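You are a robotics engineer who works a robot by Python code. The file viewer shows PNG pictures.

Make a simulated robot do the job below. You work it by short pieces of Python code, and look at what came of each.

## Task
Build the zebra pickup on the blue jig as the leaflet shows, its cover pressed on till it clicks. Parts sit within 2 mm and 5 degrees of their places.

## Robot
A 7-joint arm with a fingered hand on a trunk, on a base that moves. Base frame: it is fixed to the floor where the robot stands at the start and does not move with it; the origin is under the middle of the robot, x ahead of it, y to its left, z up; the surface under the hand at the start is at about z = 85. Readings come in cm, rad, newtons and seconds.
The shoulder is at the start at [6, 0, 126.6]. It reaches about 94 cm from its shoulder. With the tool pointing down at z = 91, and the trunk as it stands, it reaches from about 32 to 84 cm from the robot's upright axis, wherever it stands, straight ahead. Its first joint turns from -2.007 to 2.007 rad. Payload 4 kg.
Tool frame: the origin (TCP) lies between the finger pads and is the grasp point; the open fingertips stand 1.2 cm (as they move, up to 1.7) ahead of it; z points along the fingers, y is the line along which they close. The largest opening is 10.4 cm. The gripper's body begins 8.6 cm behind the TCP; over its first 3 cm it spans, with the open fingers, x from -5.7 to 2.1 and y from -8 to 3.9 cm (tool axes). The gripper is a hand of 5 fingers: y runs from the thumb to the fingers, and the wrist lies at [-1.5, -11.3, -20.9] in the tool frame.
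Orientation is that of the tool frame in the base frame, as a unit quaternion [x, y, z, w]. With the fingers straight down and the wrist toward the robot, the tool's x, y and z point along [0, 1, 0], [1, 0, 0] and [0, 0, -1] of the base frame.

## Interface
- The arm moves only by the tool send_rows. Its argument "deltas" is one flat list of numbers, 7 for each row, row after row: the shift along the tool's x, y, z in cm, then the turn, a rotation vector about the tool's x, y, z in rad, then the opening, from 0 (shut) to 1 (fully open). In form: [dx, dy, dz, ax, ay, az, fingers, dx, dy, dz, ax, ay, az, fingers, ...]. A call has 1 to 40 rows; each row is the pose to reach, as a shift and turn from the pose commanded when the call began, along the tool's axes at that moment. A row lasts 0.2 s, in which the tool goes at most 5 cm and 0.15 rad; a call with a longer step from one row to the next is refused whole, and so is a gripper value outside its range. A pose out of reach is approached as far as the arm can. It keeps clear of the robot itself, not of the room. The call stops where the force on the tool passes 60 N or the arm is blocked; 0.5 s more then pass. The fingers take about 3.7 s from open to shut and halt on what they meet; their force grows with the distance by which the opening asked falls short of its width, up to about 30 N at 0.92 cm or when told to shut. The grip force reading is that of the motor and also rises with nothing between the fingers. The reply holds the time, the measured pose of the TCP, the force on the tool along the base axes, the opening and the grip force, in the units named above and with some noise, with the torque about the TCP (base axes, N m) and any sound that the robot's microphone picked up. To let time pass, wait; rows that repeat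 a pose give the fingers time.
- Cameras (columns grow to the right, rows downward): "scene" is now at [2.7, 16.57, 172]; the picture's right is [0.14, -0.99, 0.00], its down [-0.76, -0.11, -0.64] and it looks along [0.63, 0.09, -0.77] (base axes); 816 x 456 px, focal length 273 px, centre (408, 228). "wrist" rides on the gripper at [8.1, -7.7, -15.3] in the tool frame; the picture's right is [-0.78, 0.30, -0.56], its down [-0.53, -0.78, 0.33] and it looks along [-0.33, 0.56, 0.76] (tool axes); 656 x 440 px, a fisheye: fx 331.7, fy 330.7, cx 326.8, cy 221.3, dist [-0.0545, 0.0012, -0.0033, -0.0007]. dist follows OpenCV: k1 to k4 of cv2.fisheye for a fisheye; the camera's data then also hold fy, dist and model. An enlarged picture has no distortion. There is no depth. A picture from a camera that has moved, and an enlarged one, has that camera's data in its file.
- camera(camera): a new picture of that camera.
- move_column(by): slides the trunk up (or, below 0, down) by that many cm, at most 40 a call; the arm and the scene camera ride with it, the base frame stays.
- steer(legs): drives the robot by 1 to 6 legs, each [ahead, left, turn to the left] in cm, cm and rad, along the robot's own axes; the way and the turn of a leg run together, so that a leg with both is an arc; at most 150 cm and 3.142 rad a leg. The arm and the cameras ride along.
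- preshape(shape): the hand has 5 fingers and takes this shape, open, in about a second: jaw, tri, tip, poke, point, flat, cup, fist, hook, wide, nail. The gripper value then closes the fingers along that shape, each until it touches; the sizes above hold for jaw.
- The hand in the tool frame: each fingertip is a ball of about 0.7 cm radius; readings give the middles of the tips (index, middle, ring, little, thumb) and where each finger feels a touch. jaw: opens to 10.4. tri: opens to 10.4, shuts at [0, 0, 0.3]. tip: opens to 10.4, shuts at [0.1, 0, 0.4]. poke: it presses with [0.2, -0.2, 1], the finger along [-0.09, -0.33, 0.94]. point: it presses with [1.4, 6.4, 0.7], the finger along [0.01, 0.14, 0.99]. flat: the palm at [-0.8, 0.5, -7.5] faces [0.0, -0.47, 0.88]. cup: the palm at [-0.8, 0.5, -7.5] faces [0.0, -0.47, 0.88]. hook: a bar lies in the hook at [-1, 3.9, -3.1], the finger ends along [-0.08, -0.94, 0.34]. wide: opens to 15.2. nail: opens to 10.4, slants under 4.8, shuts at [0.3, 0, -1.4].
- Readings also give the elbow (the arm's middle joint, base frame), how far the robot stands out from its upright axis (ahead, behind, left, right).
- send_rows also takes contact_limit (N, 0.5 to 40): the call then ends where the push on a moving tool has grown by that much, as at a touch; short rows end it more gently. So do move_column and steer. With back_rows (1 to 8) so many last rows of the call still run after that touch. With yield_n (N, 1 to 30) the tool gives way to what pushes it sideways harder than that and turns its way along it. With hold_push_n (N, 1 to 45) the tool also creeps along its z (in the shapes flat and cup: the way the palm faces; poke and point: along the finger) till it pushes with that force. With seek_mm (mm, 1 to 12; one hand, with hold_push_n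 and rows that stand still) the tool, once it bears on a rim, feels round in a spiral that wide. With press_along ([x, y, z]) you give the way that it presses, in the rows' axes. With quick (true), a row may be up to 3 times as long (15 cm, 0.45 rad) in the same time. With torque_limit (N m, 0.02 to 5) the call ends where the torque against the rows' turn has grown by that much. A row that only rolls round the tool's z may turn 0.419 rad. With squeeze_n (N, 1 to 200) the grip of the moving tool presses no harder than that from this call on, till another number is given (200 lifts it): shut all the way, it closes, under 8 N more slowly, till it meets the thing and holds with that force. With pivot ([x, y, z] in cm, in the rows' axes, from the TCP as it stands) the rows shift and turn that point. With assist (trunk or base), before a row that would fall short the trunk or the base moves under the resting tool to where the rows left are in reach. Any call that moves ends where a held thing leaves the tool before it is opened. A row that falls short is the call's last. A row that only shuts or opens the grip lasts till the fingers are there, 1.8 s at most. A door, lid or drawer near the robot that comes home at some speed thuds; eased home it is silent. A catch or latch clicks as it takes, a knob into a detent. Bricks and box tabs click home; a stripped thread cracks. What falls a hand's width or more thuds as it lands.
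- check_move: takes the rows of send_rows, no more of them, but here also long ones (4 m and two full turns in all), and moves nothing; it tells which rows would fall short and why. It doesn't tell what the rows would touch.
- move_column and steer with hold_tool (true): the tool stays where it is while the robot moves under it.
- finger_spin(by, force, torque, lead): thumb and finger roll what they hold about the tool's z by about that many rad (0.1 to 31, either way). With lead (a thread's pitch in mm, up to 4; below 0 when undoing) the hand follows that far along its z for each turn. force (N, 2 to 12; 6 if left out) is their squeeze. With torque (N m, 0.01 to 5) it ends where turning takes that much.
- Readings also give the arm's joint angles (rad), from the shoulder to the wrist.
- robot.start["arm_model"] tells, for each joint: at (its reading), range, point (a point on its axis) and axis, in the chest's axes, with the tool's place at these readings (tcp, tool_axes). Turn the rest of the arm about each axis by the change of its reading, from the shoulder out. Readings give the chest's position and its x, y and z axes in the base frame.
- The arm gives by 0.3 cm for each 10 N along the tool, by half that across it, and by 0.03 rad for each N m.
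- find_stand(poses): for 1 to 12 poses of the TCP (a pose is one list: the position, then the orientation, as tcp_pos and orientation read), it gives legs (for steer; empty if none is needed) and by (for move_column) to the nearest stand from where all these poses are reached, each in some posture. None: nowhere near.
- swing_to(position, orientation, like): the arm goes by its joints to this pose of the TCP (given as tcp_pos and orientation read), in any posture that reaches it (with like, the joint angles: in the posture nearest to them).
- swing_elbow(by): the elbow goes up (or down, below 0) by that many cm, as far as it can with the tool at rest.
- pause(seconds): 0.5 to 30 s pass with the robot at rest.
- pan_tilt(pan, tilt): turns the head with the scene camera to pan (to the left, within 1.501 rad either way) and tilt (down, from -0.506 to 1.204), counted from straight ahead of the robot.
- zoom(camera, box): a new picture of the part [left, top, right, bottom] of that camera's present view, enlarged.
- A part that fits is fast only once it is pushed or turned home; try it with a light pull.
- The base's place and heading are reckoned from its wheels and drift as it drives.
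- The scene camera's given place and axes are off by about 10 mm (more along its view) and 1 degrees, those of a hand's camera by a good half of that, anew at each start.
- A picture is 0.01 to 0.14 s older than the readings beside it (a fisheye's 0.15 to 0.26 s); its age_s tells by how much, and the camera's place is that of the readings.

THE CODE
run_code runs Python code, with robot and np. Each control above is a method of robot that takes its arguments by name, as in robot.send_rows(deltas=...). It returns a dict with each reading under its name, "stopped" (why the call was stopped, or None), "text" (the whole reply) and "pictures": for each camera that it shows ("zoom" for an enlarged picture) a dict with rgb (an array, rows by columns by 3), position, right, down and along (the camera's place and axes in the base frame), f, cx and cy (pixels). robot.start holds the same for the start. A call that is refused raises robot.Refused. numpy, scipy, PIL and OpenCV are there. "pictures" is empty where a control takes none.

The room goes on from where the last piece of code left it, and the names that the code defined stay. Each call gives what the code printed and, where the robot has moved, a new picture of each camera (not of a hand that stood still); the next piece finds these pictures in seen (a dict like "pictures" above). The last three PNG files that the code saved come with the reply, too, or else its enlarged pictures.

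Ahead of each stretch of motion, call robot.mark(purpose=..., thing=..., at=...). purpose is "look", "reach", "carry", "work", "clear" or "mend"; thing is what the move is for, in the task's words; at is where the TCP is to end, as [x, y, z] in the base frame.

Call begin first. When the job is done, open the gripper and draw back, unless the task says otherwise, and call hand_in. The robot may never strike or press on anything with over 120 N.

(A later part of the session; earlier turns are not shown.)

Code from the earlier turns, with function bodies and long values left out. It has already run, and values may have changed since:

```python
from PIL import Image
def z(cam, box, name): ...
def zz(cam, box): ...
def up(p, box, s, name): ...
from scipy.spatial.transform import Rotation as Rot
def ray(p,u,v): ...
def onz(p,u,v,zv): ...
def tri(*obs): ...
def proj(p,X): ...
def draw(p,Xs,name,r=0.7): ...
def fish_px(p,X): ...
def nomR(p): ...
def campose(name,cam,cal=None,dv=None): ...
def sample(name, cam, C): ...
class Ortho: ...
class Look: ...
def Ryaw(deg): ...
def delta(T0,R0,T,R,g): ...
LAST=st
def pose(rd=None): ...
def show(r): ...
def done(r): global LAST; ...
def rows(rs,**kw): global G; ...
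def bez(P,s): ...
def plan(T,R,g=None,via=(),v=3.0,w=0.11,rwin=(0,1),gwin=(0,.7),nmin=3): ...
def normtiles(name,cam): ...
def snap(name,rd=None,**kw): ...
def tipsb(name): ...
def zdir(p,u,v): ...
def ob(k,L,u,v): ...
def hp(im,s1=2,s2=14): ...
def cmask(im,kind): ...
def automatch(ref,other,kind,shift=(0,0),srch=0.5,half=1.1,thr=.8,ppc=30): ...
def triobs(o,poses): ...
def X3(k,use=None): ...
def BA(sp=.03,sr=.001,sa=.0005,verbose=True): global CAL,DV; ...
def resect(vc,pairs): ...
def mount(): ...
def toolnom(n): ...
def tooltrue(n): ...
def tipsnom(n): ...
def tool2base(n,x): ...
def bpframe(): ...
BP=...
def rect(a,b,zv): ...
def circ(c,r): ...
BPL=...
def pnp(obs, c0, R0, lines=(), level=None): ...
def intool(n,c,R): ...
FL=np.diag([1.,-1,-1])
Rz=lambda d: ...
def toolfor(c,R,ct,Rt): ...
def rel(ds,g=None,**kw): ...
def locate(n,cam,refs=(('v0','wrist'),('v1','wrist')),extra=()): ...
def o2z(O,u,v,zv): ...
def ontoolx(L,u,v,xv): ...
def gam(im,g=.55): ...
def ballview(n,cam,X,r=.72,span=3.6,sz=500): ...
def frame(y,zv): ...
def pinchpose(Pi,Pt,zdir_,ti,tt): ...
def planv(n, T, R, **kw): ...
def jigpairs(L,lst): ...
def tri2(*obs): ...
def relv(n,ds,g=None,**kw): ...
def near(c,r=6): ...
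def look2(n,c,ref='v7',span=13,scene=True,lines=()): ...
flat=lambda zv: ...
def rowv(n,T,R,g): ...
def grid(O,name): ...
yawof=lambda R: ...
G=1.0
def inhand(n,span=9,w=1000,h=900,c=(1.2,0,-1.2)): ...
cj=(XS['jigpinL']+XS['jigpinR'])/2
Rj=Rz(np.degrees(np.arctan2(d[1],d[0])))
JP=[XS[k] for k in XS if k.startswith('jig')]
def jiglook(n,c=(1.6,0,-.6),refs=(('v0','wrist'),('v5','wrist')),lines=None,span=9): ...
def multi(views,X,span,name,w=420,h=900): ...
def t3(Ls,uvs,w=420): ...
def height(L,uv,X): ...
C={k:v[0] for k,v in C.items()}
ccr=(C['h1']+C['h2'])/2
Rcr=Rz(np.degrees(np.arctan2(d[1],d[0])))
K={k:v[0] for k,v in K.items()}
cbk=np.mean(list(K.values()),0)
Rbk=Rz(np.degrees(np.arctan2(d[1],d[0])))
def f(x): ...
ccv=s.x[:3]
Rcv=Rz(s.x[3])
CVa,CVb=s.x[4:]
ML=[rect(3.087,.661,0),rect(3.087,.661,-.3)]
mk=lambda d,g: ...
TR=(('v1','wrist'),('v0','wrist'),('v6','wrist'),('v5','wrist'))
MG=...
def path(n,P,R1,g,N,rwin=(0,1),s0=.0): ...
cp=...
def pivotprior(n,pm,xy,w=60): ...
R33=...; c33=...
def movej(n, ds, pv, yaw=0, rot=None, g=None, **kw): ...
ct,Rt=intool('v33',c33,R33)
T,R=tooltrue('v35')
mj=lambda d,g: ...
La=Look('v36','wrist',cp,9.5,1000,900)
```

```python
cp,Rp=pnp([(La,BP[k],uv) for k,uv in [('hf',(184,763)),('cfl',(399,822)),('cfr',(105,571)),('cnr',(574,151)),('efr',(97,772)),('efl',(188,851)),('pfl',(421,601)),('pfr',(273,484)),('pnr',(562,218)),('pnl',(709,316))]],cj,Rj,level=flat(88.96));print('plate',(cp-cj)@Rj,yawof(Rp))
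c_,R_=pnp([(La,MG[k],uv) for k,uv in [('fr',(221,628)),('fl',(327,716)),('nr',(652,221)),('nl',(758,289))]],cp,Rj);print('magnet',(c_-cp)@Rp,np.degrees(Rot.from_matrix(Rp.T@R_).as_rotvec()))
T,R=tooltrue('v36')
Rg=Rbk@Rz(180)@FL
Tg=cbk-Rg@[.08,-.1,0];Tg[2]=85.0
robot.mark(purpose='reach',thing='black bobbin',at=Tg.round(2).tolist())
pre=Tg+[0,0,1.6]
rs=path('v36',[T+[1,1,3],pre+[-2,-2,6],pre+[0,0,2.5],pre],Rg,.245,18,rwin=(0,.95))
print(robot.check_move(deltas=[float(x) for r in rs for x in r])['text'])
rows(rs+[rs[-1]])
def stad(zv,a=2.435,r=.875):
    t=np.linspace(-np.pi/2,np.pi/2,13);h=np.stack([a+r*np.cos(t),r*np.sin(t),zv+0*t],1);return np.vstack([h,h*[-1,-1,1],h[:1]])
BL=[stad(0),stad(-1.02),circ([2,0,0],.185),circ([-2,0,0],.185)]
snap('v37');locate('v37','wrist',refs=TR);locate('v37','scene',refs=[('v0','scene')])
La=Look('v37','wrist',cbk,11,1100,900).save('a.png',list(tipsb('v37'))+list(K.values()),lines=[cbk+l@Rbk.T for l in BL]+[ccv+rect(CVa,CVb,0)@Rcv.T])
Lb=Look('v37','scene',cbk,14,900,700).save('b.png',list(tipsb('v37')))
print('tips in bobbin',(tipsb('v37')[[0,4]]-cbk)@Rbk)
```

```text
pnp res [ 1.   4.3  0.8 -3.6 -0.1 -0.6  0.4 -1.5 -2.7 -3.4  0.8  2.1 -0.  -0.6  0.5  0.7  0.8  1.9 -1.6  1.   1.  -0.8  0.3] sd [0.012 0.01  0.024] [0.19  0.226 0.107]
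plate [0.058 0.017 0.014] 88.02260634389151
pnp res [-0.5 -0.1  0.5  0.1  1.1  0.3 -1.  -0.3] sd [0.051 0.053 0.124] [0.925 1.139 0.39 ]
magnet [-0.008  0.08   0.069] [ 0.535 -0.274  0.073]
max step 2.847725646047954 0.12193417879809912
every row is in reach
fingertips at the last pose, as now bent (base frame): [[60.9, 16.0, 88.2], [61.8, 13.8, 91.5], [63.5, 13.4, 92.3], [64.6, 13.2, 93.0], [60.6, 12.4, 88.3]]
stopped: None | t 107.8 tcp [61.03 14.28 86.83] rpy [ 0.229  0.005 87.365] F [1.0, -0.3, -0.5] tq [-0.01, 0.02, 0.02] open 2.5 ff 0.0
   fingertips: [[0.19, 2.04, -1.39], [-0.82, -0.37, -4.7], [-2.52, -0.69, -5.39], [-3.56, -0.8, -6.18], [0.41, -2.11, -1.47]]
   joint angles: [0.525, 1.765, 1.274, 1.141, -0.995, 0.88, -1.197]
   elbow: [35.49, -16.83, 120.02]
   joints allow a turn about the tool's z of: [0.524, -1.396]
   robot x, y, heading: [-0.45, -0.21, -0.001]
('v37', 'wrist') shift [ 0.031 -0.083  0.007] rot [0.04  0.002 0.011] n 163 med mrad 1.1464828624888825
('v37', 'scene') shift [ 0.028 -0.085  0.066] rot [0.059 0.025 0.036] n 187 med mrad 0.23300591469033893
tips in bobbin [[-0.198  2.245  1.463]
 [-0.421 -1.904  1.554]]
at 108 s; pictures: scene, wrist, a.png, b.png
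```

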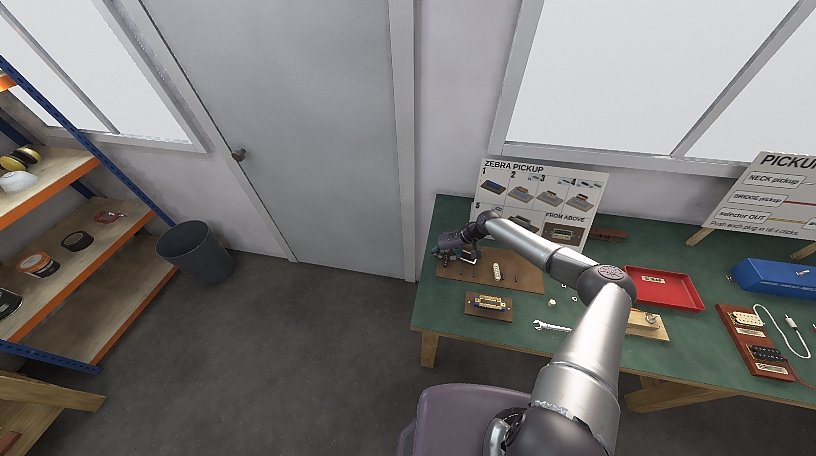

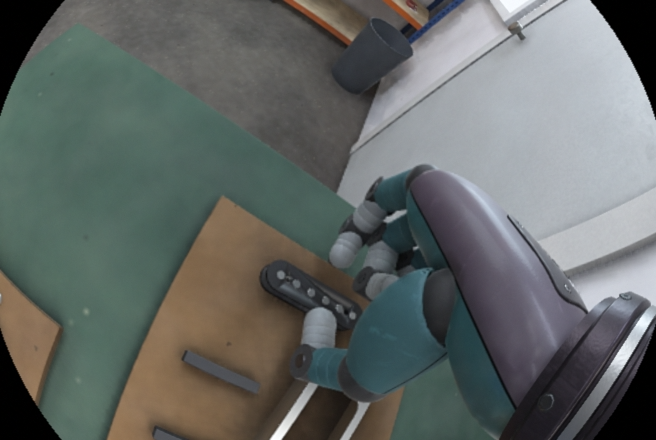

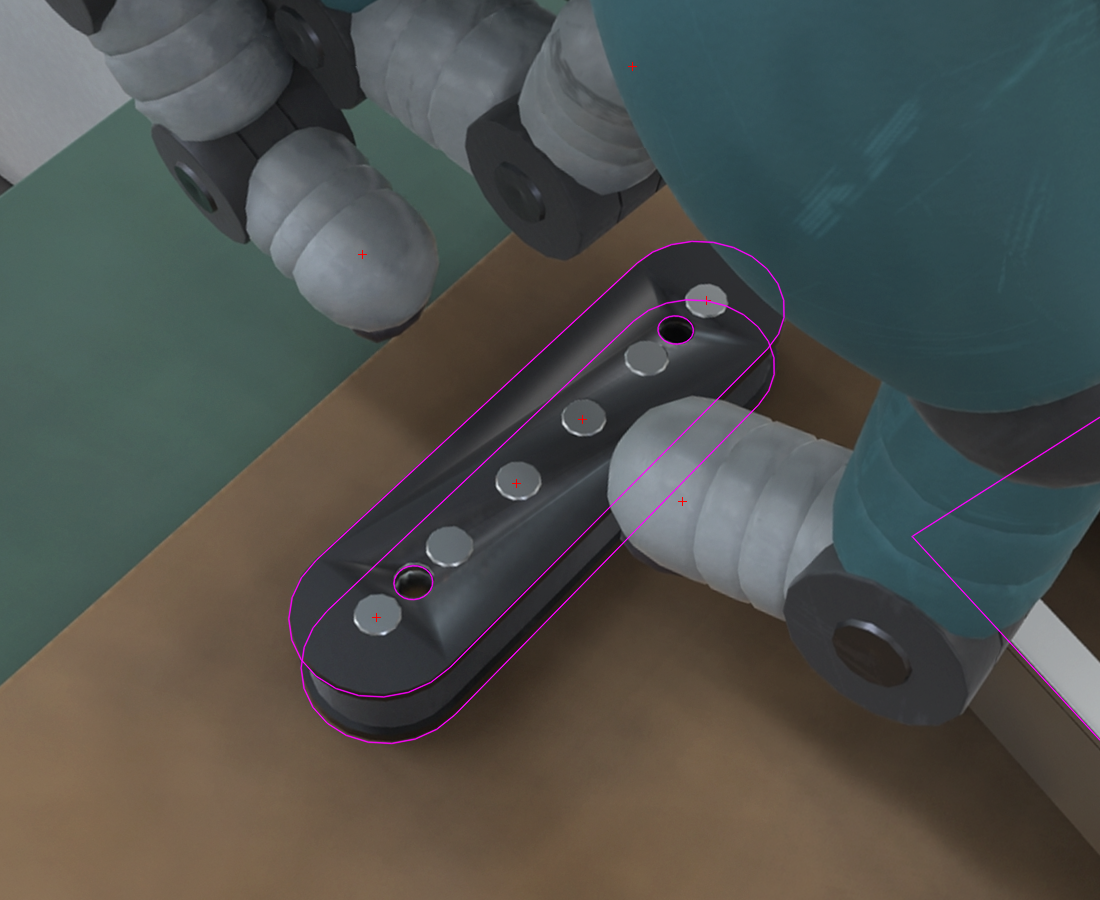

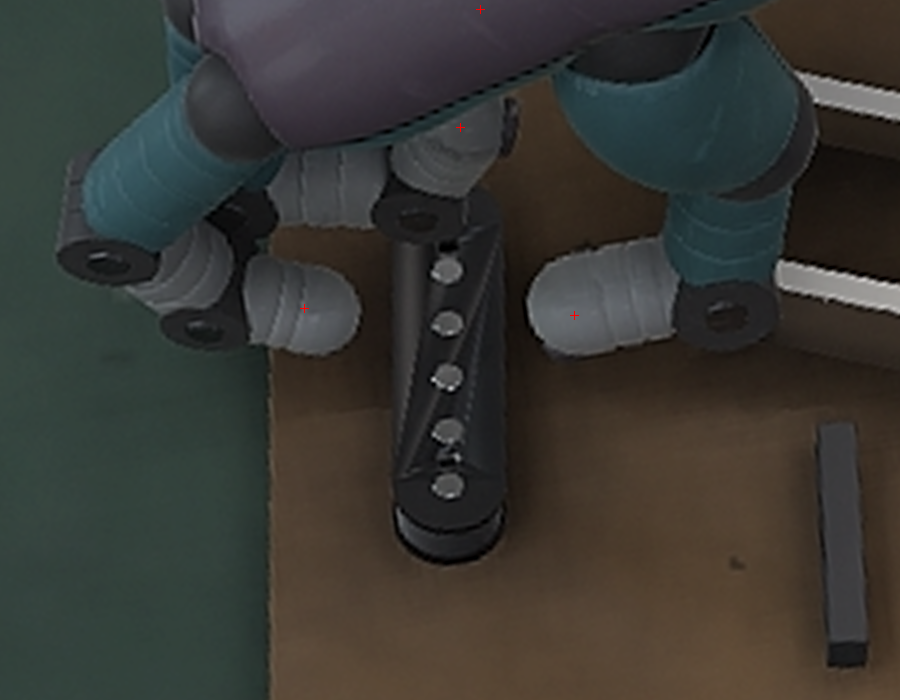

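```python
R=tooltrue('v37')[1];g0=G
print('thumb disc',(tri2((La,(871,653)),(Lb,(727,316)))[0]-cbk)@Rbk,'cover corner',(ccv+rect(CVa,CVb,0)[[0,3]]@Rcv.T-cbk)@Rbk)
mk=lambda d,g:list(R.T@Rbk@np.array(d,float))+[0,0,0,g]
rows([mk([0,-.1,-.4],g0),mk([0,-.1,-.85],g0),mk([0,-.1,-1.3],g0),mk([0,-.1,-1.55],g0)],contact_limit=3)
if not LAST['stopped']:
    rows([mk([0,0,-.08],g0)]*3+[mk([0,0,-.08],0)]*2,hold_push_n=3,squeeze_n=5)
snap('v38',scene=False);locate('v38','wrist',refs=(('v37','wrist'),))
La=inhand('v38',span=8,c=(.5,0,-1.5));La.rgb=gam(La.rgb,.65);La.save('a.png');print('tips in bobbin',(tipsb('v38')[[0,4]]-cbk)@Rbk)
```

```text
thumb disc [-0.971 -4.187  2.348] cover corner [[  1.264  -3.405   0.458]
 [ -0.551 -10.294   0.458]]
stopped: None | t 109.1 tcp [60.79 14.15 85.26] rpy [ 0.229  0.005 87.25 ] F [0.7, 0.1, -0.2] tq [0.02, 0.04, -0.01] open 2.5 ff 0.0
   fingertips: [[0.19, 2.04, -1.39], [-0.82, -0.37, -4.7], [-2.52, -0.69, -5.39], [-3.56, -0.8, -6.18], [0.41, -2.11, -1.47]]
   joint angles: [0.52, 1.791, 1.264, 1.119, -0.993, 0.867, -1.222]
   elbow: [35.84, -16.8, 119.08]
   joints allow a turn about the tool's z of: [0.524, -1.222]
   robot x, y, heading: [-0.45, -0.21, -0.001]
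stopped: None | t 111.3 tcp [60.79 14.09 84.98] rpy [ 0.112  0.117 87.365] F [-1.7, 0.2, 3.4] tq [0.06, -0.04, 0.0] open 1.36 ff 4.9
   mean force: [-0.12, 0.47, 2.66]
   fingertips: [[0.26, 1.27, -1.43], [-0.79, -0.34, -5.42], [-2.47, -0.74, -6.12], [-3.62, -0.76, -6.74], [0.29, -1.54, -1.55]]
   touch: [[0.28, 1.08, -0.96], -, -, -, [0.15, -0.84, -1.33]]
   joint angles: [0.517, 1.796, 1.262, 1.112, -0.991, 0.866, -1.23]
   elbow: [35.61, -16.86, 118.58]
   joints allow a turn about the tool's z of: [0.524, -1.222]
   robot x, y, heading: [-0.45, -0.21, -0.001]
('v38', 'wrist') shift [ 0.095 -0.034 -0.038] rot [ 0.099  0.106 -0.039] n 90 med mrad 0.9788019863092186
tips in bobbin [[-0.361  1.3   -0.475]
 [-0.393 -1.51  -0.351]]
at 111 s; pictures: scene, wrist, a.png
```

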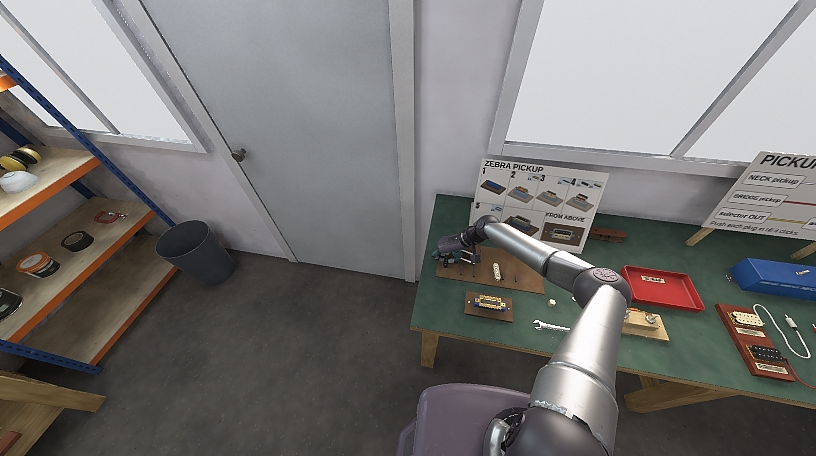

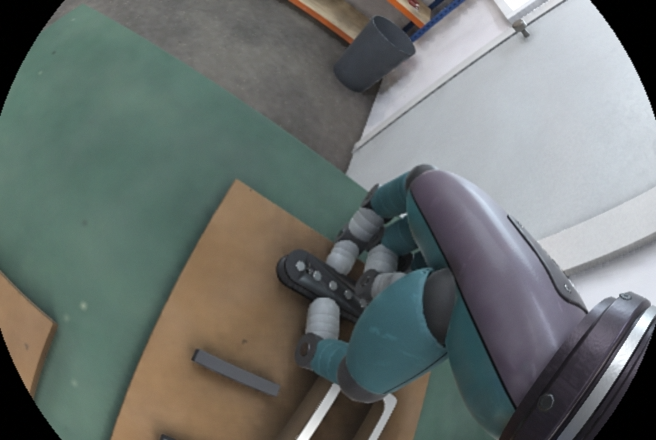

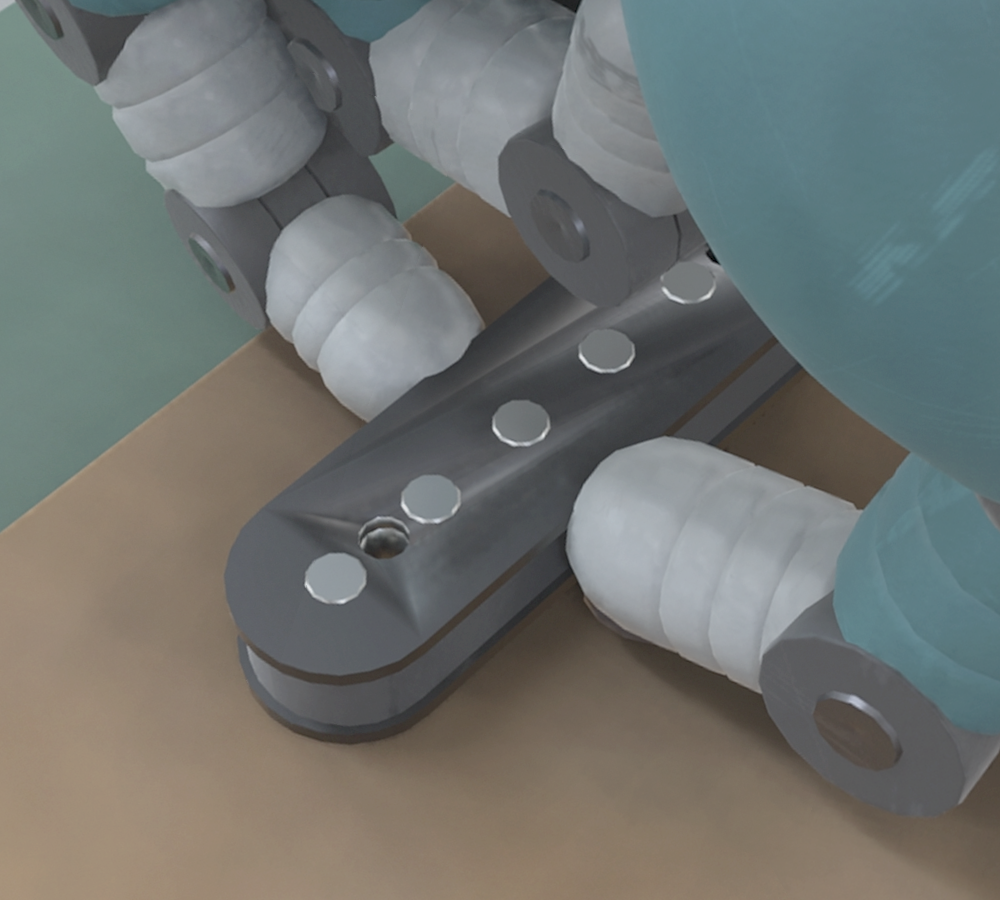

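```python
def stadf(zv,a=2.435,r=.875):
    t=np.linspace(-np.pi/2,np.pi/2,41);h=np.stack([a+r*np.cos(t),r*np.sin(t),zv+0*t],1);return np.vstack([h,h*[-1,-1,1],h[:1]])
def curves(cs,extra=None):
    def f(c,R_):
        r=[]
        for L,poly,uvs in cs:
            q=L.px(c+poly@R_.T);a=q[:-1];d=q[1:]-a;ln=np.linalg.norm(d,axis=1)+1e-9
            for uv in uvs:
                e=np.array(uv)-a;t=np.clip((e*d).sum(1)/ln**2,0,1);i=np.linalg.norm(e-d*t[:,None],axis=1).argmin();r.append((e[i,0]*d[i,1]-e[i,1]*d[i,0])/ln[i])
        return r+(extra(c,R_) if extra else [])
    return f
pole=lambda x:(x,0,.025)
T,R=tooltrue('v38')
o=[(La,pole(2.5),(335,576)),(La,pole(1.5),(431,497)),(La,pole(.5),(521,421)),(La,pole(-.5),(607,349)),(La,pole(-1.5),(688,281)),(La,(2,0,0),(384,537))]
top=[(370,422),(290,488),(224,580),(255,652),(335,675),(420,648),(540,545),(700,410),(770,348),(500,316)];bot=[(245,680),(290,730),(350,744),(420,716),(520,627),(740,424)]
c38,R38=pnp(o,T+R@[0,0,-1.8],R@FL,level=curves([(La,stadf(0),top),(La,stadf(-1.02),bot)]))
ct,Rt=intool('v38',c38,R38);print(ct,np.degrees(Rot.from_matrix(Rt@FL).as_rotvec()),c38,R38[2])
c38,R38=pnp(o,c38,R38,level=curves([(La,stadf(0),top),(La,stadf(-1.02),bot)],lambda c,R_:[R_[2,0]*500,R_[2,1]*500]))
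ct,Rt=intool('v38',c38,R38);print(ct,np.degrees(Rot.from_matrix(Rt@FL).as_rotvec()),c38)
cblk=cp+Rp@[0,-.885,1.03]
Tt,Rtt=toolfor(cblk+[0,0,1.6],Rp,ct,Rt)
robot.mark(purpose='carry',thing='black bobbin',at=(Tt-[0,0,1.6]).round(2).tolist())
rs=path('v38',[T+[0,0,4],T+[0,0,7],Tt+[2.5,2,3],Tt+[0,0,1.5],Tt],Rtt,0,19,rwin=(.18,.97),s0=.35)
print(robot.check_move(deltas=[float(x) for r in rs for x in r])['text'])
rows(rs+[rs[-1]])
La,Lb=jiglook('v39',c=(.8,-.5,-.3),refs=(('v33','wrist'),('v36','wrist')),lines=[cp+l@Rp.T for l in BPL]);T,R=tooltrue('v39')
La.rgb=gam(La.rgb,.7);La.save('a.png',JP[:2]);
```

```text
pnp res [ 0.5  1.8 -0.2  1.   0.4  1.3  0.5  1.2  1.4  0.6 -0.1  2.1  1.9  3.4 -0.6 -3.6  2.7  1.4 -0.  -4.  -3.5  0.5  1.7 -1.  -2.6  0.2  0.2  4.8] sd [0.015 0.014 0.03 ] [0.446 0.383 0.212]
[-0.107 -0.132 -1.866] [-1.608 -0.457  0.355] [61.053 14.049 86.712] [-0.006 -0.026  1.   ]
pnp res [ 0.3  1.2 -0.3  0.6  0.2  1.   0.2  1.1  1.1  0.8 -0.3  1.7  1.2  2.7 -0.4 -3.8  1.2 -0.  -1.3 -5.  -4.4 -0.4  1.3 -0.2 -1.5  1.9  1.9  6.5 -0.5
 -1.7] sd [0.013 0.013 0.028] [0.16  0.156 0.145]
[-0.1   -0.137 -1.88 ] [-0.293 -0.197  0.282] [61.045 14.045 86.725]
max step 2.729999942642609 0.13800381634765693
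every row is in reach
fingertips at the last pose, as now bent (base frame): [[47.5, -0.6, 91.0], [45.8, -1.7, 95.0], [45.4, -3.4, 95.7], [45.4, -4.5, 96.3], [44.7, -0.6, 91.1]]
stopped: None | t 115.5 tcp [46.04 -0.75 89.63] rpy [ 0.237  0.408 -1.538] F [-0.7, 0.3, -1.0] tq [0.0, 0.01, -0.01] open 1.28 ff 5.1
   fingertips: [[0.26, 1.27, -1.43], [-0.76, -0.34, -5.7], [-2.49, -0.5, -6.45], [-3.62, -0.59, -6.92], [0.29, -1.54, -1.55]]
   touch: [[0.22, 0.9, -1.14], -, -, -, [0.18, -0.88, -1.28]]
   joint angles: [0.138, 0.997, 0.063, 2.162, -0.01, -0.654, -0.08]
   elbow: [35.06, -4.03, 145.62]
   joints allow a turn about the tool's z of: [5.934, -0.698]
   robot x, y, heading: [-0.45, -0.21, -0.001]
('v39', 'wrist') shift [-0.011  0.041 -0.185] rot [-0.078  0.002  0.028] n 308 med mrad 0.5541786880973796
('v39', 'scene') shift [-0.039 -0.029 -0.032] rot [ 0.033 -0.036  0.014] n 155 med mrad 0.17837370408762465
at 116 s; pictures: scene, wrist, b.png, a.png
```

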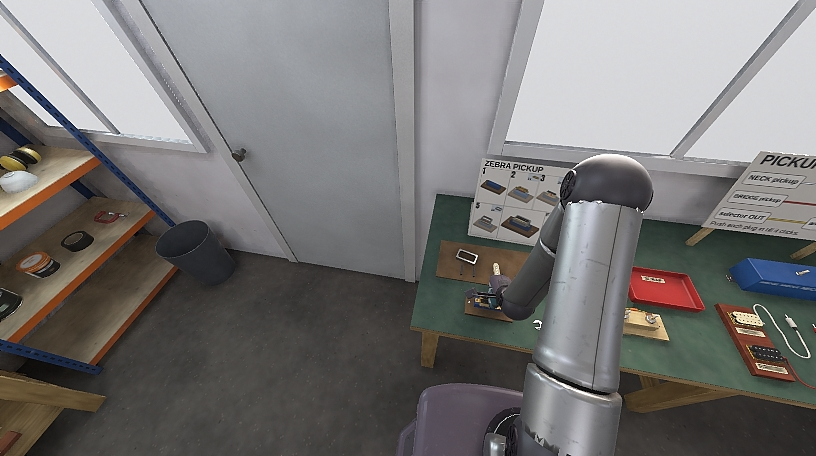

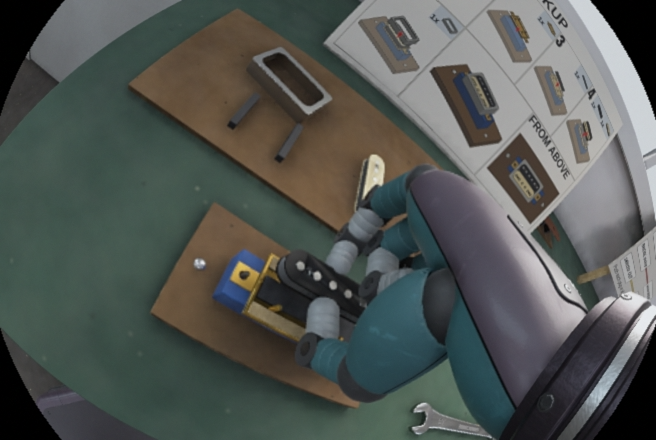

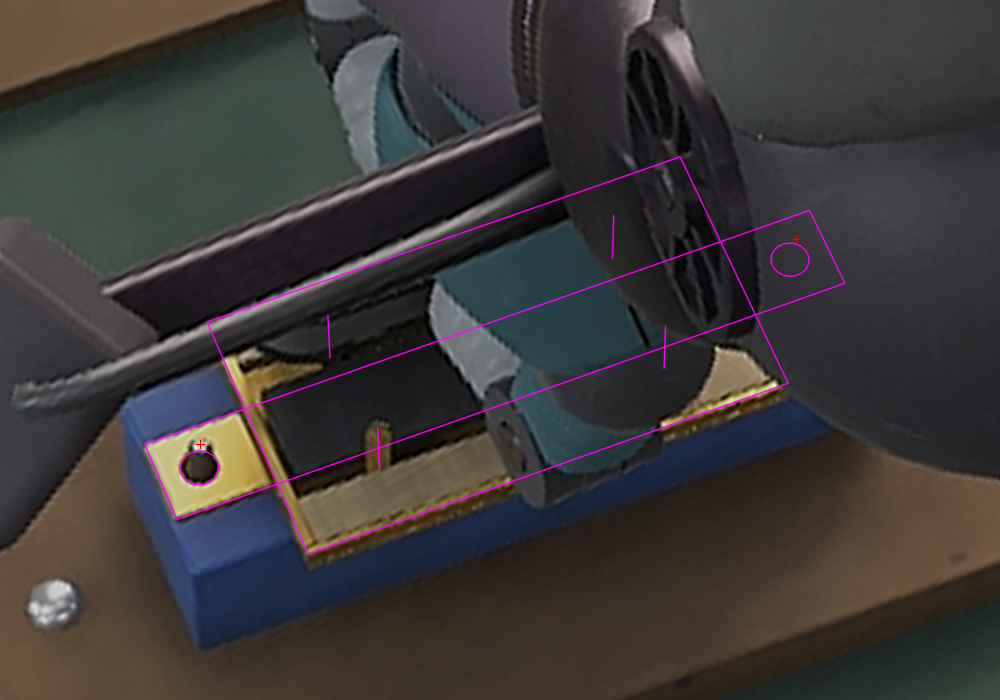

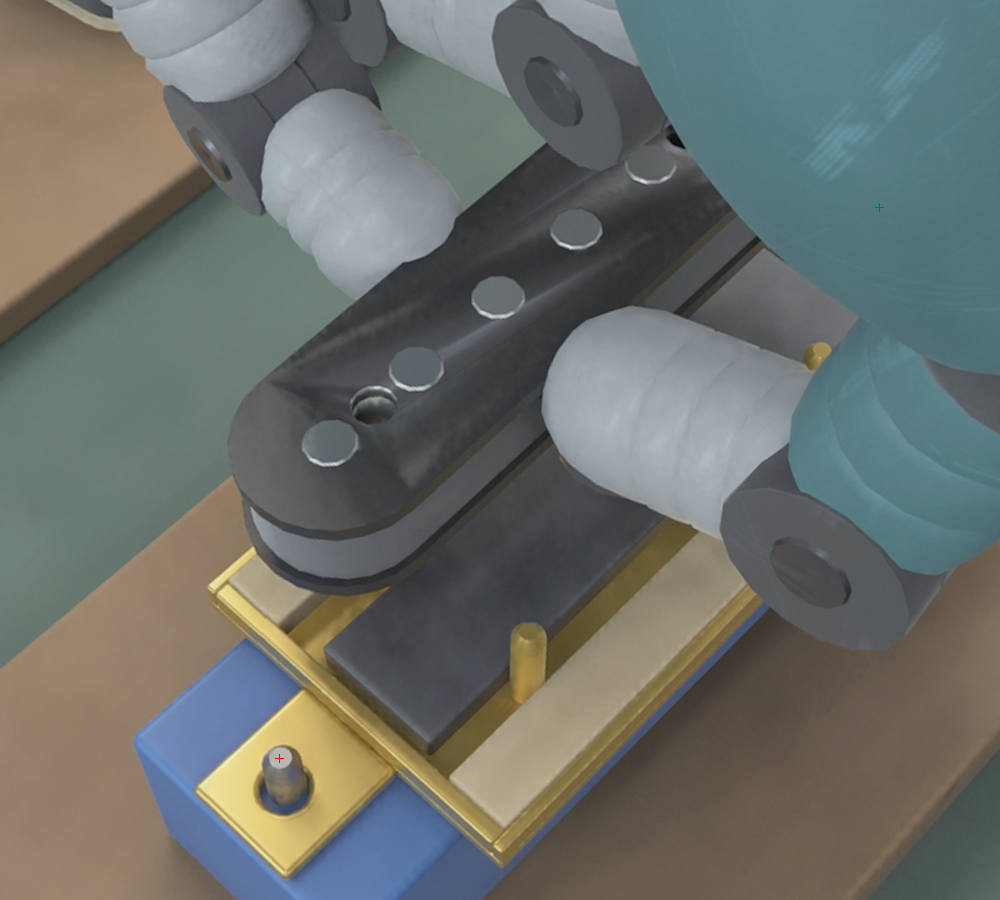

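```python
L39=La
cp,Rp=pnp([(La,BP[k],uv) for k,uv in [('hf',(284,788)),('cfl',(498,853)),('cfr',(207,587)),('efr',(196,792)),('efl',(287,876)),('pfl',(528,631)),('pnl',(821,349))]],cj,Rj,level=flat(88.97),lines=[(La,BP['cfl'],BP['cnl'],(752,589))]);print('plate',(cp-cj)@Rj,yawof(Rp));Rp=Rz(yawof(Rp))
o=[(La,pole(2.5),(330,441)),(La,pole(1.5),(416,367)),(La,pole(.5),(498,296)),(La,pole(-.5),(576,228)),(La,pole(-1.5),(651,163)),(La,(2,0,0),(374,405))]
top=[(355,301),(290,359),(227,446),(256,509),(335,531),(410,505),(535,393),(640,294),(725,214),(480,195)];bot=[(250,538),(290,580),(350,595),(410,574),(500,488),(720,284)]
c39,R39=pnp(o,T+R@ct,R@Rt,level=curves([(La,stadf(0),top),(La,stadf(-1.02),bot)]))
a,b=intool('v39',c39,R39);print(a,np.degrees(Rot.from_matrix(b@FL).as_rotvec()),'| in plate',(c39-cp)@Rp,np.degrees(Rot.from_matrix(Rp.T@R39).as_rotvec()))
for x in(2,-2): print('hole bottom',(c39+R39@[x,0,-1.02]-cp)@Rp)
A=inhand('v38',span=8,c=(.5,0,-1.5));Bq=inhand('v39',span=8,c=(.5,0,-1.5))
Image.fromarray(gam(np.dstack([A.rgb[...,1]]+[Bq.rgb[...,1]]*2),.6)).save('b.png')
La.save('a.png',lines=[c39+l@R39.T for l in BL]+[cp+l@Rp.T for l in BPL]);
```

```text
pnp res [ 0.3  1.7  2.5 -2.4  0.1  0.3 -2.4 -4.   0.3  1.5 -0.3  0.9 -2.4  0.5  2.5  0.9 -1.5  0.4] sd [0.012 0.01  0.028] [0.242 0.256 0.143]
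plate [0.06  0.005 0.018] 88.20542788297551
pnp res [ 0.3  1.6  0.1  0.3 -0.2 -0.4 -0.2 -0.8 -0.7 -1.1 -0.1  1.2 -0.5  1.9 -1.5 -2.2  1.2 -0.7 -2.2 -0.1  1.6 -0.9  0.4  1.8 -0.9 -1.1  1.3  0.1] sd [0.015 0.016 0.033] [0.412 0.477 0.237]
[-0.113 -0.09  -1.816] [ 1.188 -0.295 -0.234] | in plate [-0.098 -0.96   2.337] [1.637 0.072 0.468]
hole bottom [ 1.901 -0.914  1.315]
hole bottom [-2.099 -0.947  1.32 ]
at 116 s; pictures: b.png, a.png
```

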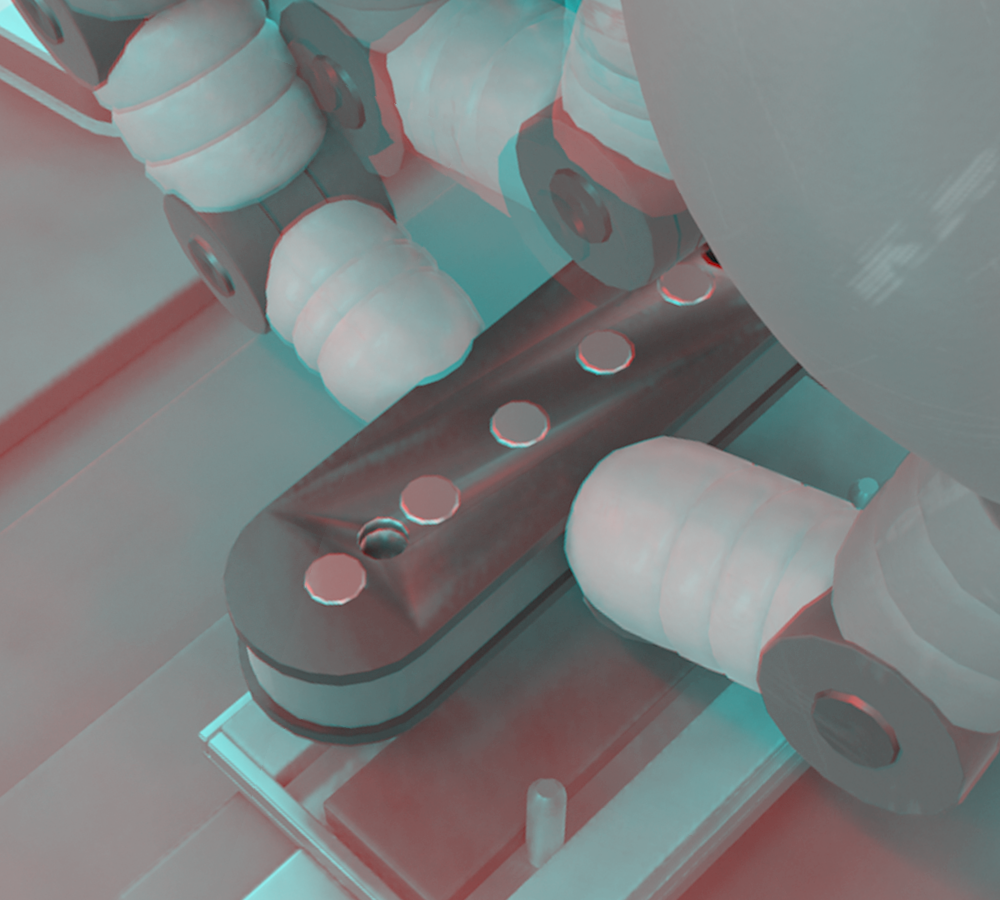

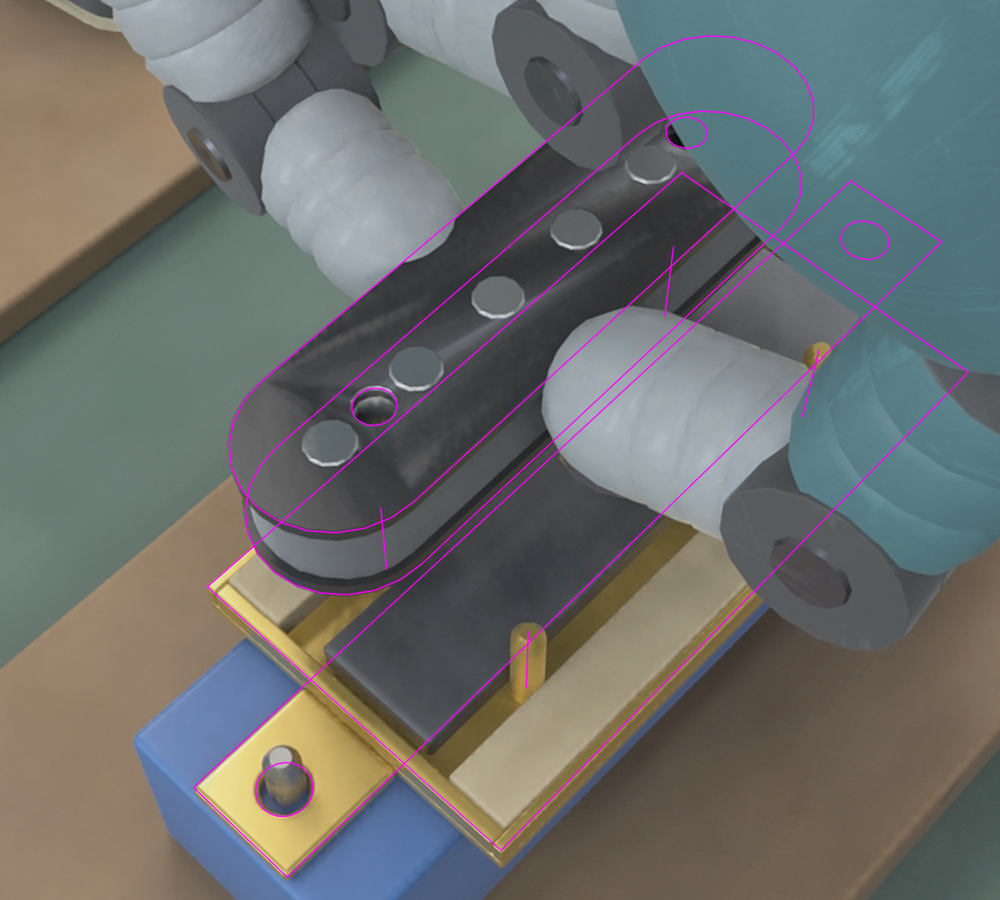

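```python
ct,Rt=intool('v39',c39,R39)
movej('v39',[[.1,.04,-.15],[.1,.04,-.28],[.1,.04,-.28]],c39,yaw=-.4)
def track(n,ref,c=(.8,-.5,-.3)):
    snap(n,scene=False);locate(n,'wrist',refs=((ref,'wrist'),))
    T,R=tooltrue(n);cc,RR=T+R@ct,R@Rt
    print('in plate',(cc-cp)@Rp,np.degrees(Rot.from_matrix(Rp.T@RR).as_rotvec()),'holes',[(cc+RR@[x,0,-1.02]-cp)@Rp for x in(2,-2)])
    La=inhand(n,c=c);La.rgb=gam(La.rgb,.7);La.save('a.png',JP[:2],lines=[cc+l@RR.T for l in BL]+[cp+l@Rp.T for l in BPL]);return La,cc
La,cc=track('v40','v39')
```

```text
stopped: None | t 116.3 tcp [46.16 -0.7  89.3 ] rpy [ 0.324  0.006 -2.107] F [-0.2, -0.7, -0.8] tq [0.0, -0.05, 0.01] open 1.28 ff 5.1
   fingertips: [[0.26, 1.27, -1.43], [-0.76, -0.34, -5.7], [-2.49, -0.5, -6.45], [-3.62, -0.59, -6.92], [0.29, -1.54, -1.55]]
   touch: [[0.23, 0.78, -1.27], -, -, -, [0.15, -0.97, -1.22]]
   joint angles: [0.133, 1.007, 0.061, 2.162, 0.0, -0.672, -0.079]
   elbow: [35.32, -3.68, 145.37]
   joints allow a turn about the tool's z of: [5.934, -0.698]
   robot x, y, heading: [-0.45, -0.21, -0.001]
('v40', 'wrist') shift [-0.021 -0.011  0.07 ] rot [0.004 0.014 0.03 ] n 187 med mrad 0.3510037657221646
in plate [ 0.003 -0.932  2.185] [1.288 0.04  0.009] holes [array([ 2.002, -0.908,  1.164]), array([-1.998, -0.909,  1.166])]
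at 116 s; pictures: scene, wrist, a.png
```

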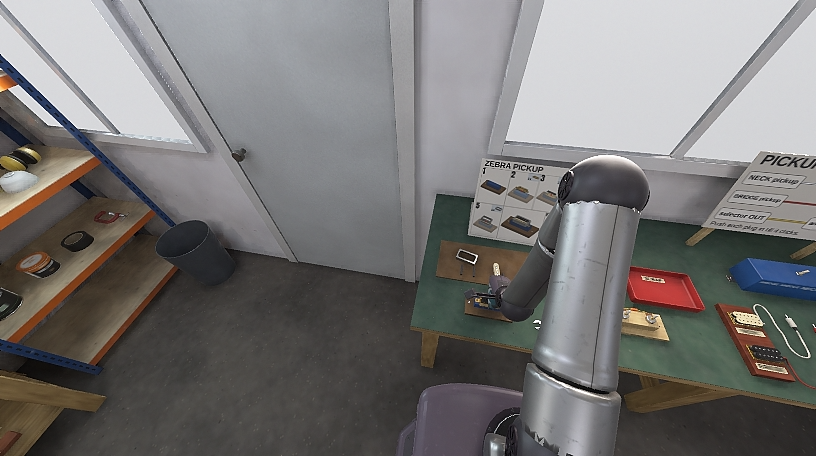

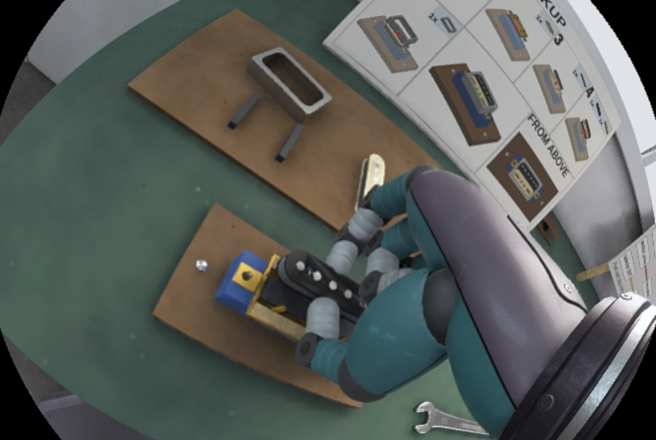

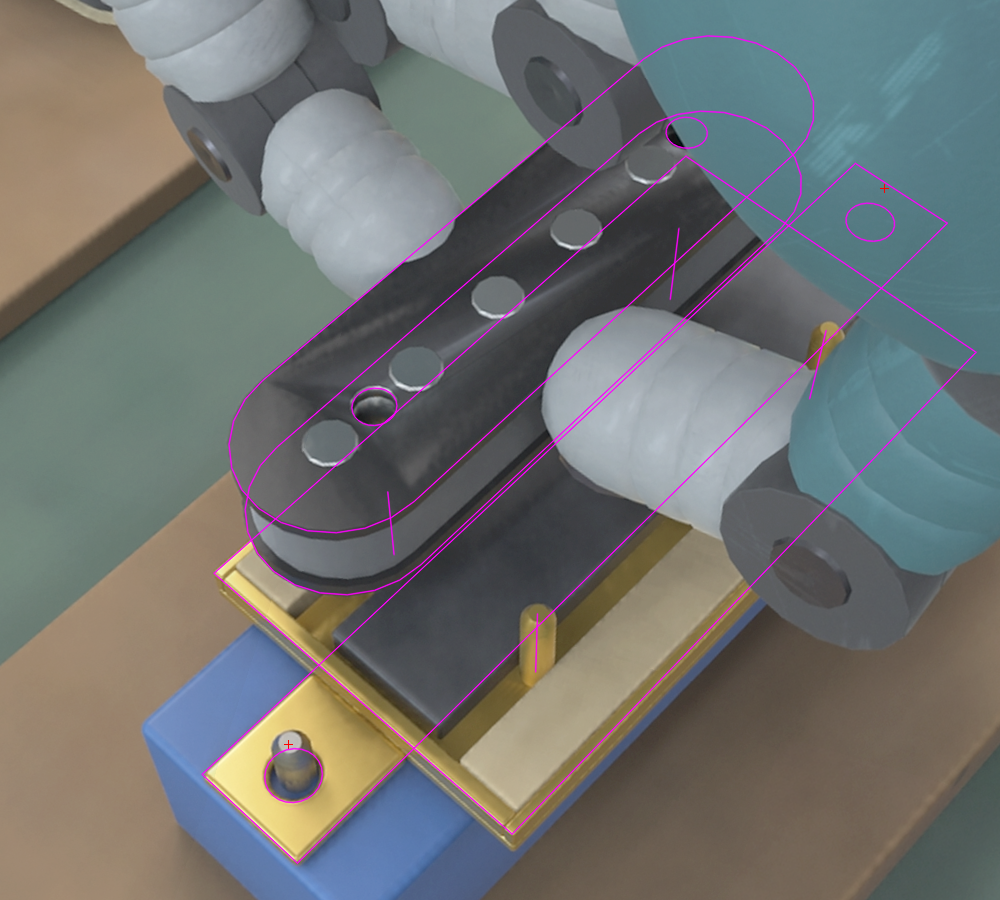

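```python
movej('v40',[[0,.03,-d] for d in(.15,.3,.45,.62,.8,.97,1.1,1.2,1.27)],cc,contact_limit=5)
La,cc=track('v41','v39')
```

```text
stopped: None | t 118.4 tcp [46.02 -0.91 88.24] rpy [ 0.327 -0.156 -2.107] F [-1.1, 1.3, 3.8] tq [0.03, -0.03, -0.01] open 1.3 ff 4.5
   fingertips: [[0.26, 1.27, -1.43], [-0.76, -0.34, -5.7], [-2.49, -0.5, -6.45], [-3.62, -0.59, -6.92], [0.29, -1.54, -1.55]]
   touch: [[0.07, 0.79, -1.05], -, -, -, [0.17, -1.07, -1.23]]
   joint angles: [0.134, 1.045, 0.061, 2.145, -0.005, -0.696, -0.079]
   elbow: [36.27, -4.26, 143.93]
   joints allow a turn about the tool's z of: [5.934, -0.873]
   robot x, y, heading: [-0.45, -0.21, -0.001]
('v41', 'wrist') shift [-0.003 -0.031  0.058] rot [-0.031 -0.036 -0.054] n 174 med mrad 0.4921116366740803
in plate [-0.044 -0.86   1.082] [ 1.164  0.065 -0.066] holes [array([ 1.955, -0.842,  0.06 ]), array([-2.045, -0.837,  0.065])]
at 118 s; pictures: scene, wrist, a.png
```

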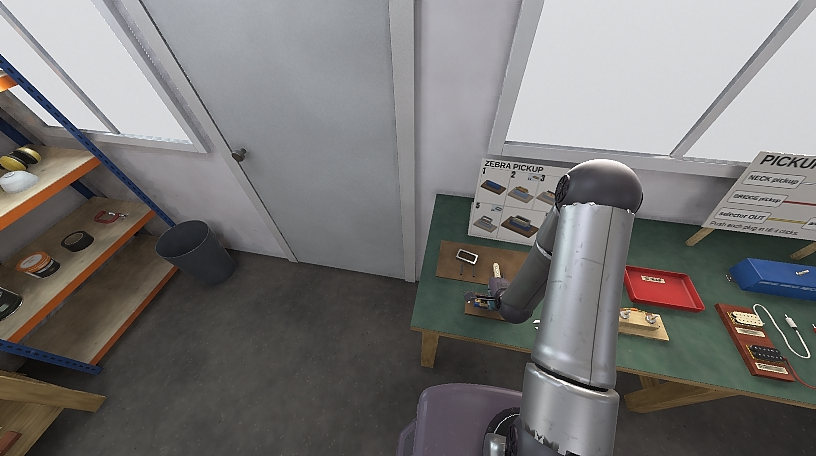

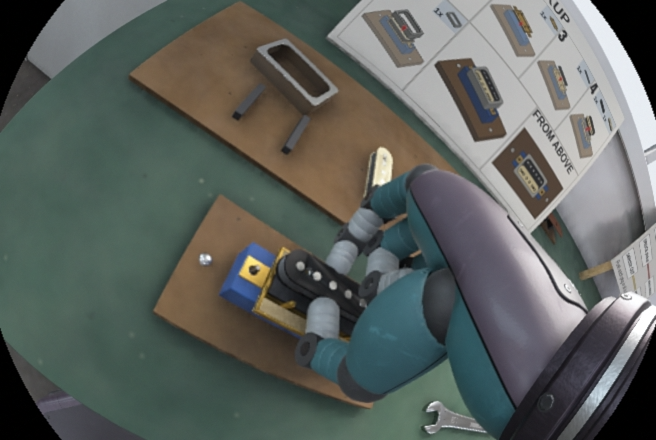

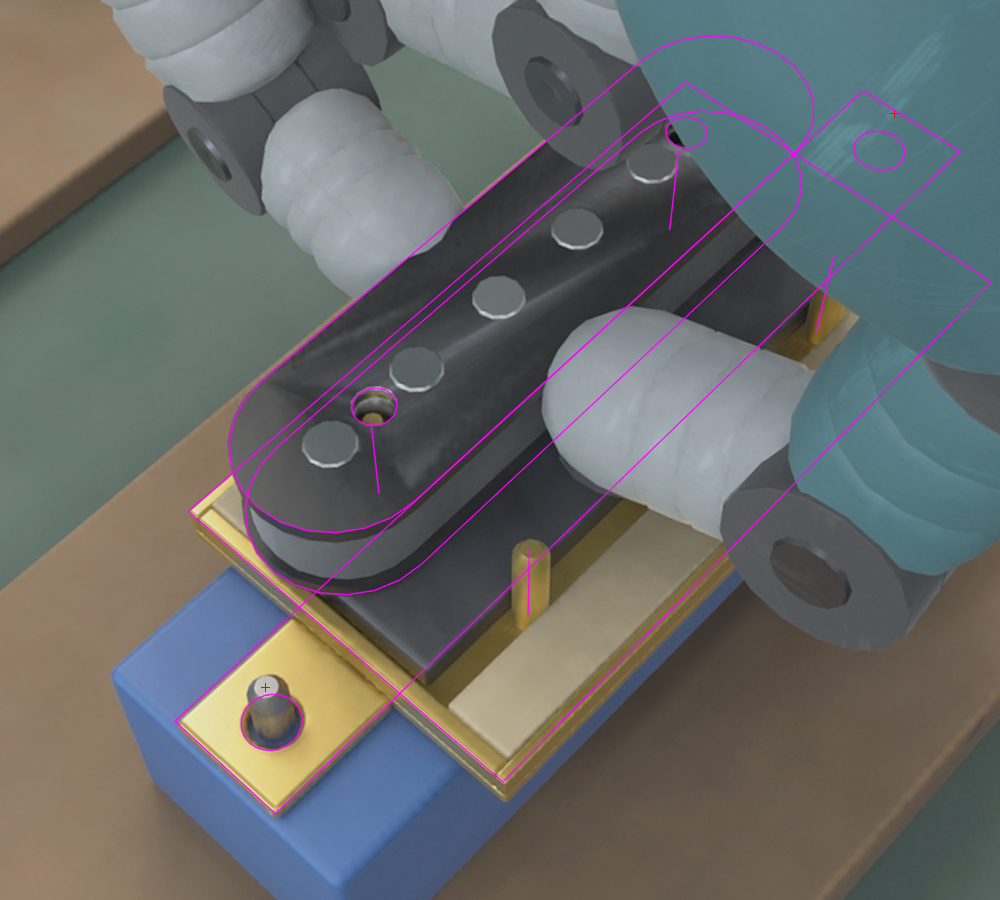

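```python
T,R=tooltrue('v41')
robot.mark(purpose='clear',thing='black bobbin',at=(T+[0,0,3]).round(2).tolist())
rows([rowv('v41',T+[0,0,h],R,.25) for h in(.1,.5,1.4,2.4,3.0)],squeeze_n=200)
ccr[2]=86.68
ti_,tt_=[-.05,4.4,.38],[0,-4.55,.32]
Tg,Rg=pinchpose(ccr+Rcr@[4.42,0,-.2],ccr+Rcr@[-4.53,0,-.14],[0,0,-1.],ti_,tt_)
robot.mark(purpose='reach',thing='cream bobbin',at=Tg.round(2).tolist())
done(robot.preshape(shape='tip'));G=1.0
T0,R0=pose();pre=Tg+[0,0,1.5]
rs=plan(pre,Rg,g=.725,via=[T0+[1,0,3],pre+[-1,0,5]],v=2.4,gwin=(0,.3));print(len(rs))
rows(rs+[rs[-1]])
snap('v42');locate('v42','wrist',refs=TR);locate('v42','scene',refs=[('v0','scene')])
La=Look('v42','wrist',ccr,12,1100,900).save('a.png',list(tipsb('v42'))+list(C.values()),lines=[ccr+l@Rcr.T for l in BL])
tb=tipsb('v42');B=[ballview('v42',c,tb[i]) for c in('wrist','scene') for i in(0,4)]
Image.fromarray(np.vstack([np.hstack([B[0][1],B[1][1]]),np.hstack([B[2][1],B[3][1]])])).save('b.png')
Lj=Look('v42','wrist',cp,11,1100,700,upv=(1,0,0));Lj.rgb=gam(Lj.rgb,.8);Lj.save('c.png',JP[:2])
print('tips in bobbin',(tipsb('v42')[[0,4]]-ccr)@Rcr)
```

```text
stopped: None | t 119.9 tcp [46.12 -0.76 91.09] rpy [ 0.324  0.006 -2.107] F [0.5, 0.1, -0.1] tq [0.02, -0.01, 0.02] open 2.62 ff 0.1
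   fingertips: [[0.2, 2.07, -1.42], [-0.88, -0.37, -4.72], [-2.46, -0.75, -5.66], [-3.65, -0.75, -6.28], [0.22, -2.06, -1.56]]
   joint angles: [0.131, 0.949, 0.063, 2.189, 0.003, -0.642, -0.077]
   elbow: [33.89, -4.05, 146.92]
   joints allow a turn about the tool's z of: [5.934, -0.698]
   robot x, y, heading: [-0.45, -0.21, -0.001]
stopped: None | t 120.8 tcp [46.1  -0.75 91.1 ] rpy [ 0.324  0.006 -2.107] F [0.6, 0.5, -0.1] tq [0.02, 0.01, 0.04] open 9.29 ff 0.0
   fingertips: [[-0.05, 5.83, 0.19], [-0.88, -0.37, -4.72], [-2.47, -0.71, -5.6], [-3.71, -0.96, -6.22], [0.18, -5.75, 0.24]]
   joint angles: [0.131, 0.949, 0.063, 2.189, 0.003, -0.642, -0.077]
   elbow: [33.89, -4.05, 146.92]
   robot x, y, heading: [-0.45, -0.21, -0.001]
12
stopped: None | t 123.6 tcp [58.63 -4.02 88.17] rpy [-0.23   0.256  6.   ] F [-0.5, 0.3, 0.6] tq [-0.04, -0.05, 0.0] open 7.53 ff 0.1
   fingertips: [[-0.04, 4.34, 0.36], [-0.88, -0.37, -4.72], [-2.47, -0.71, -5.6], [-3.64, -0.77, -6.19], [0.01, -4.63, 0.31]]
   joint angles: [0.278, 1.103, 0.145, 1.735, -0.257, -0.311, -0.089]
   elbow: [36.1, -8.46, 142.34]
   joints allow a turn about the tool's z of: [3.491, -3.142]
   robot x, y, heading: [-0.45, -0.21, -0.001]
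('v42', 'wrist') shift [-0.126 -0.029  0.177] rot [ 0.424 -0.256 -0.345] n 123 med mrad 0.8344711141143911
('v42', 'scene') shift [-0.002  0.019  0.015] rot [0.001 0.003 0.008] n 176 med mrad 0.21583403591385367
tips in bobbin [[ 4.394  0.009  1.365]
 [-4.576  0.048  1.425]]
at 124 s; pictures: scene, wrist, a.png, b.png, c.png
```

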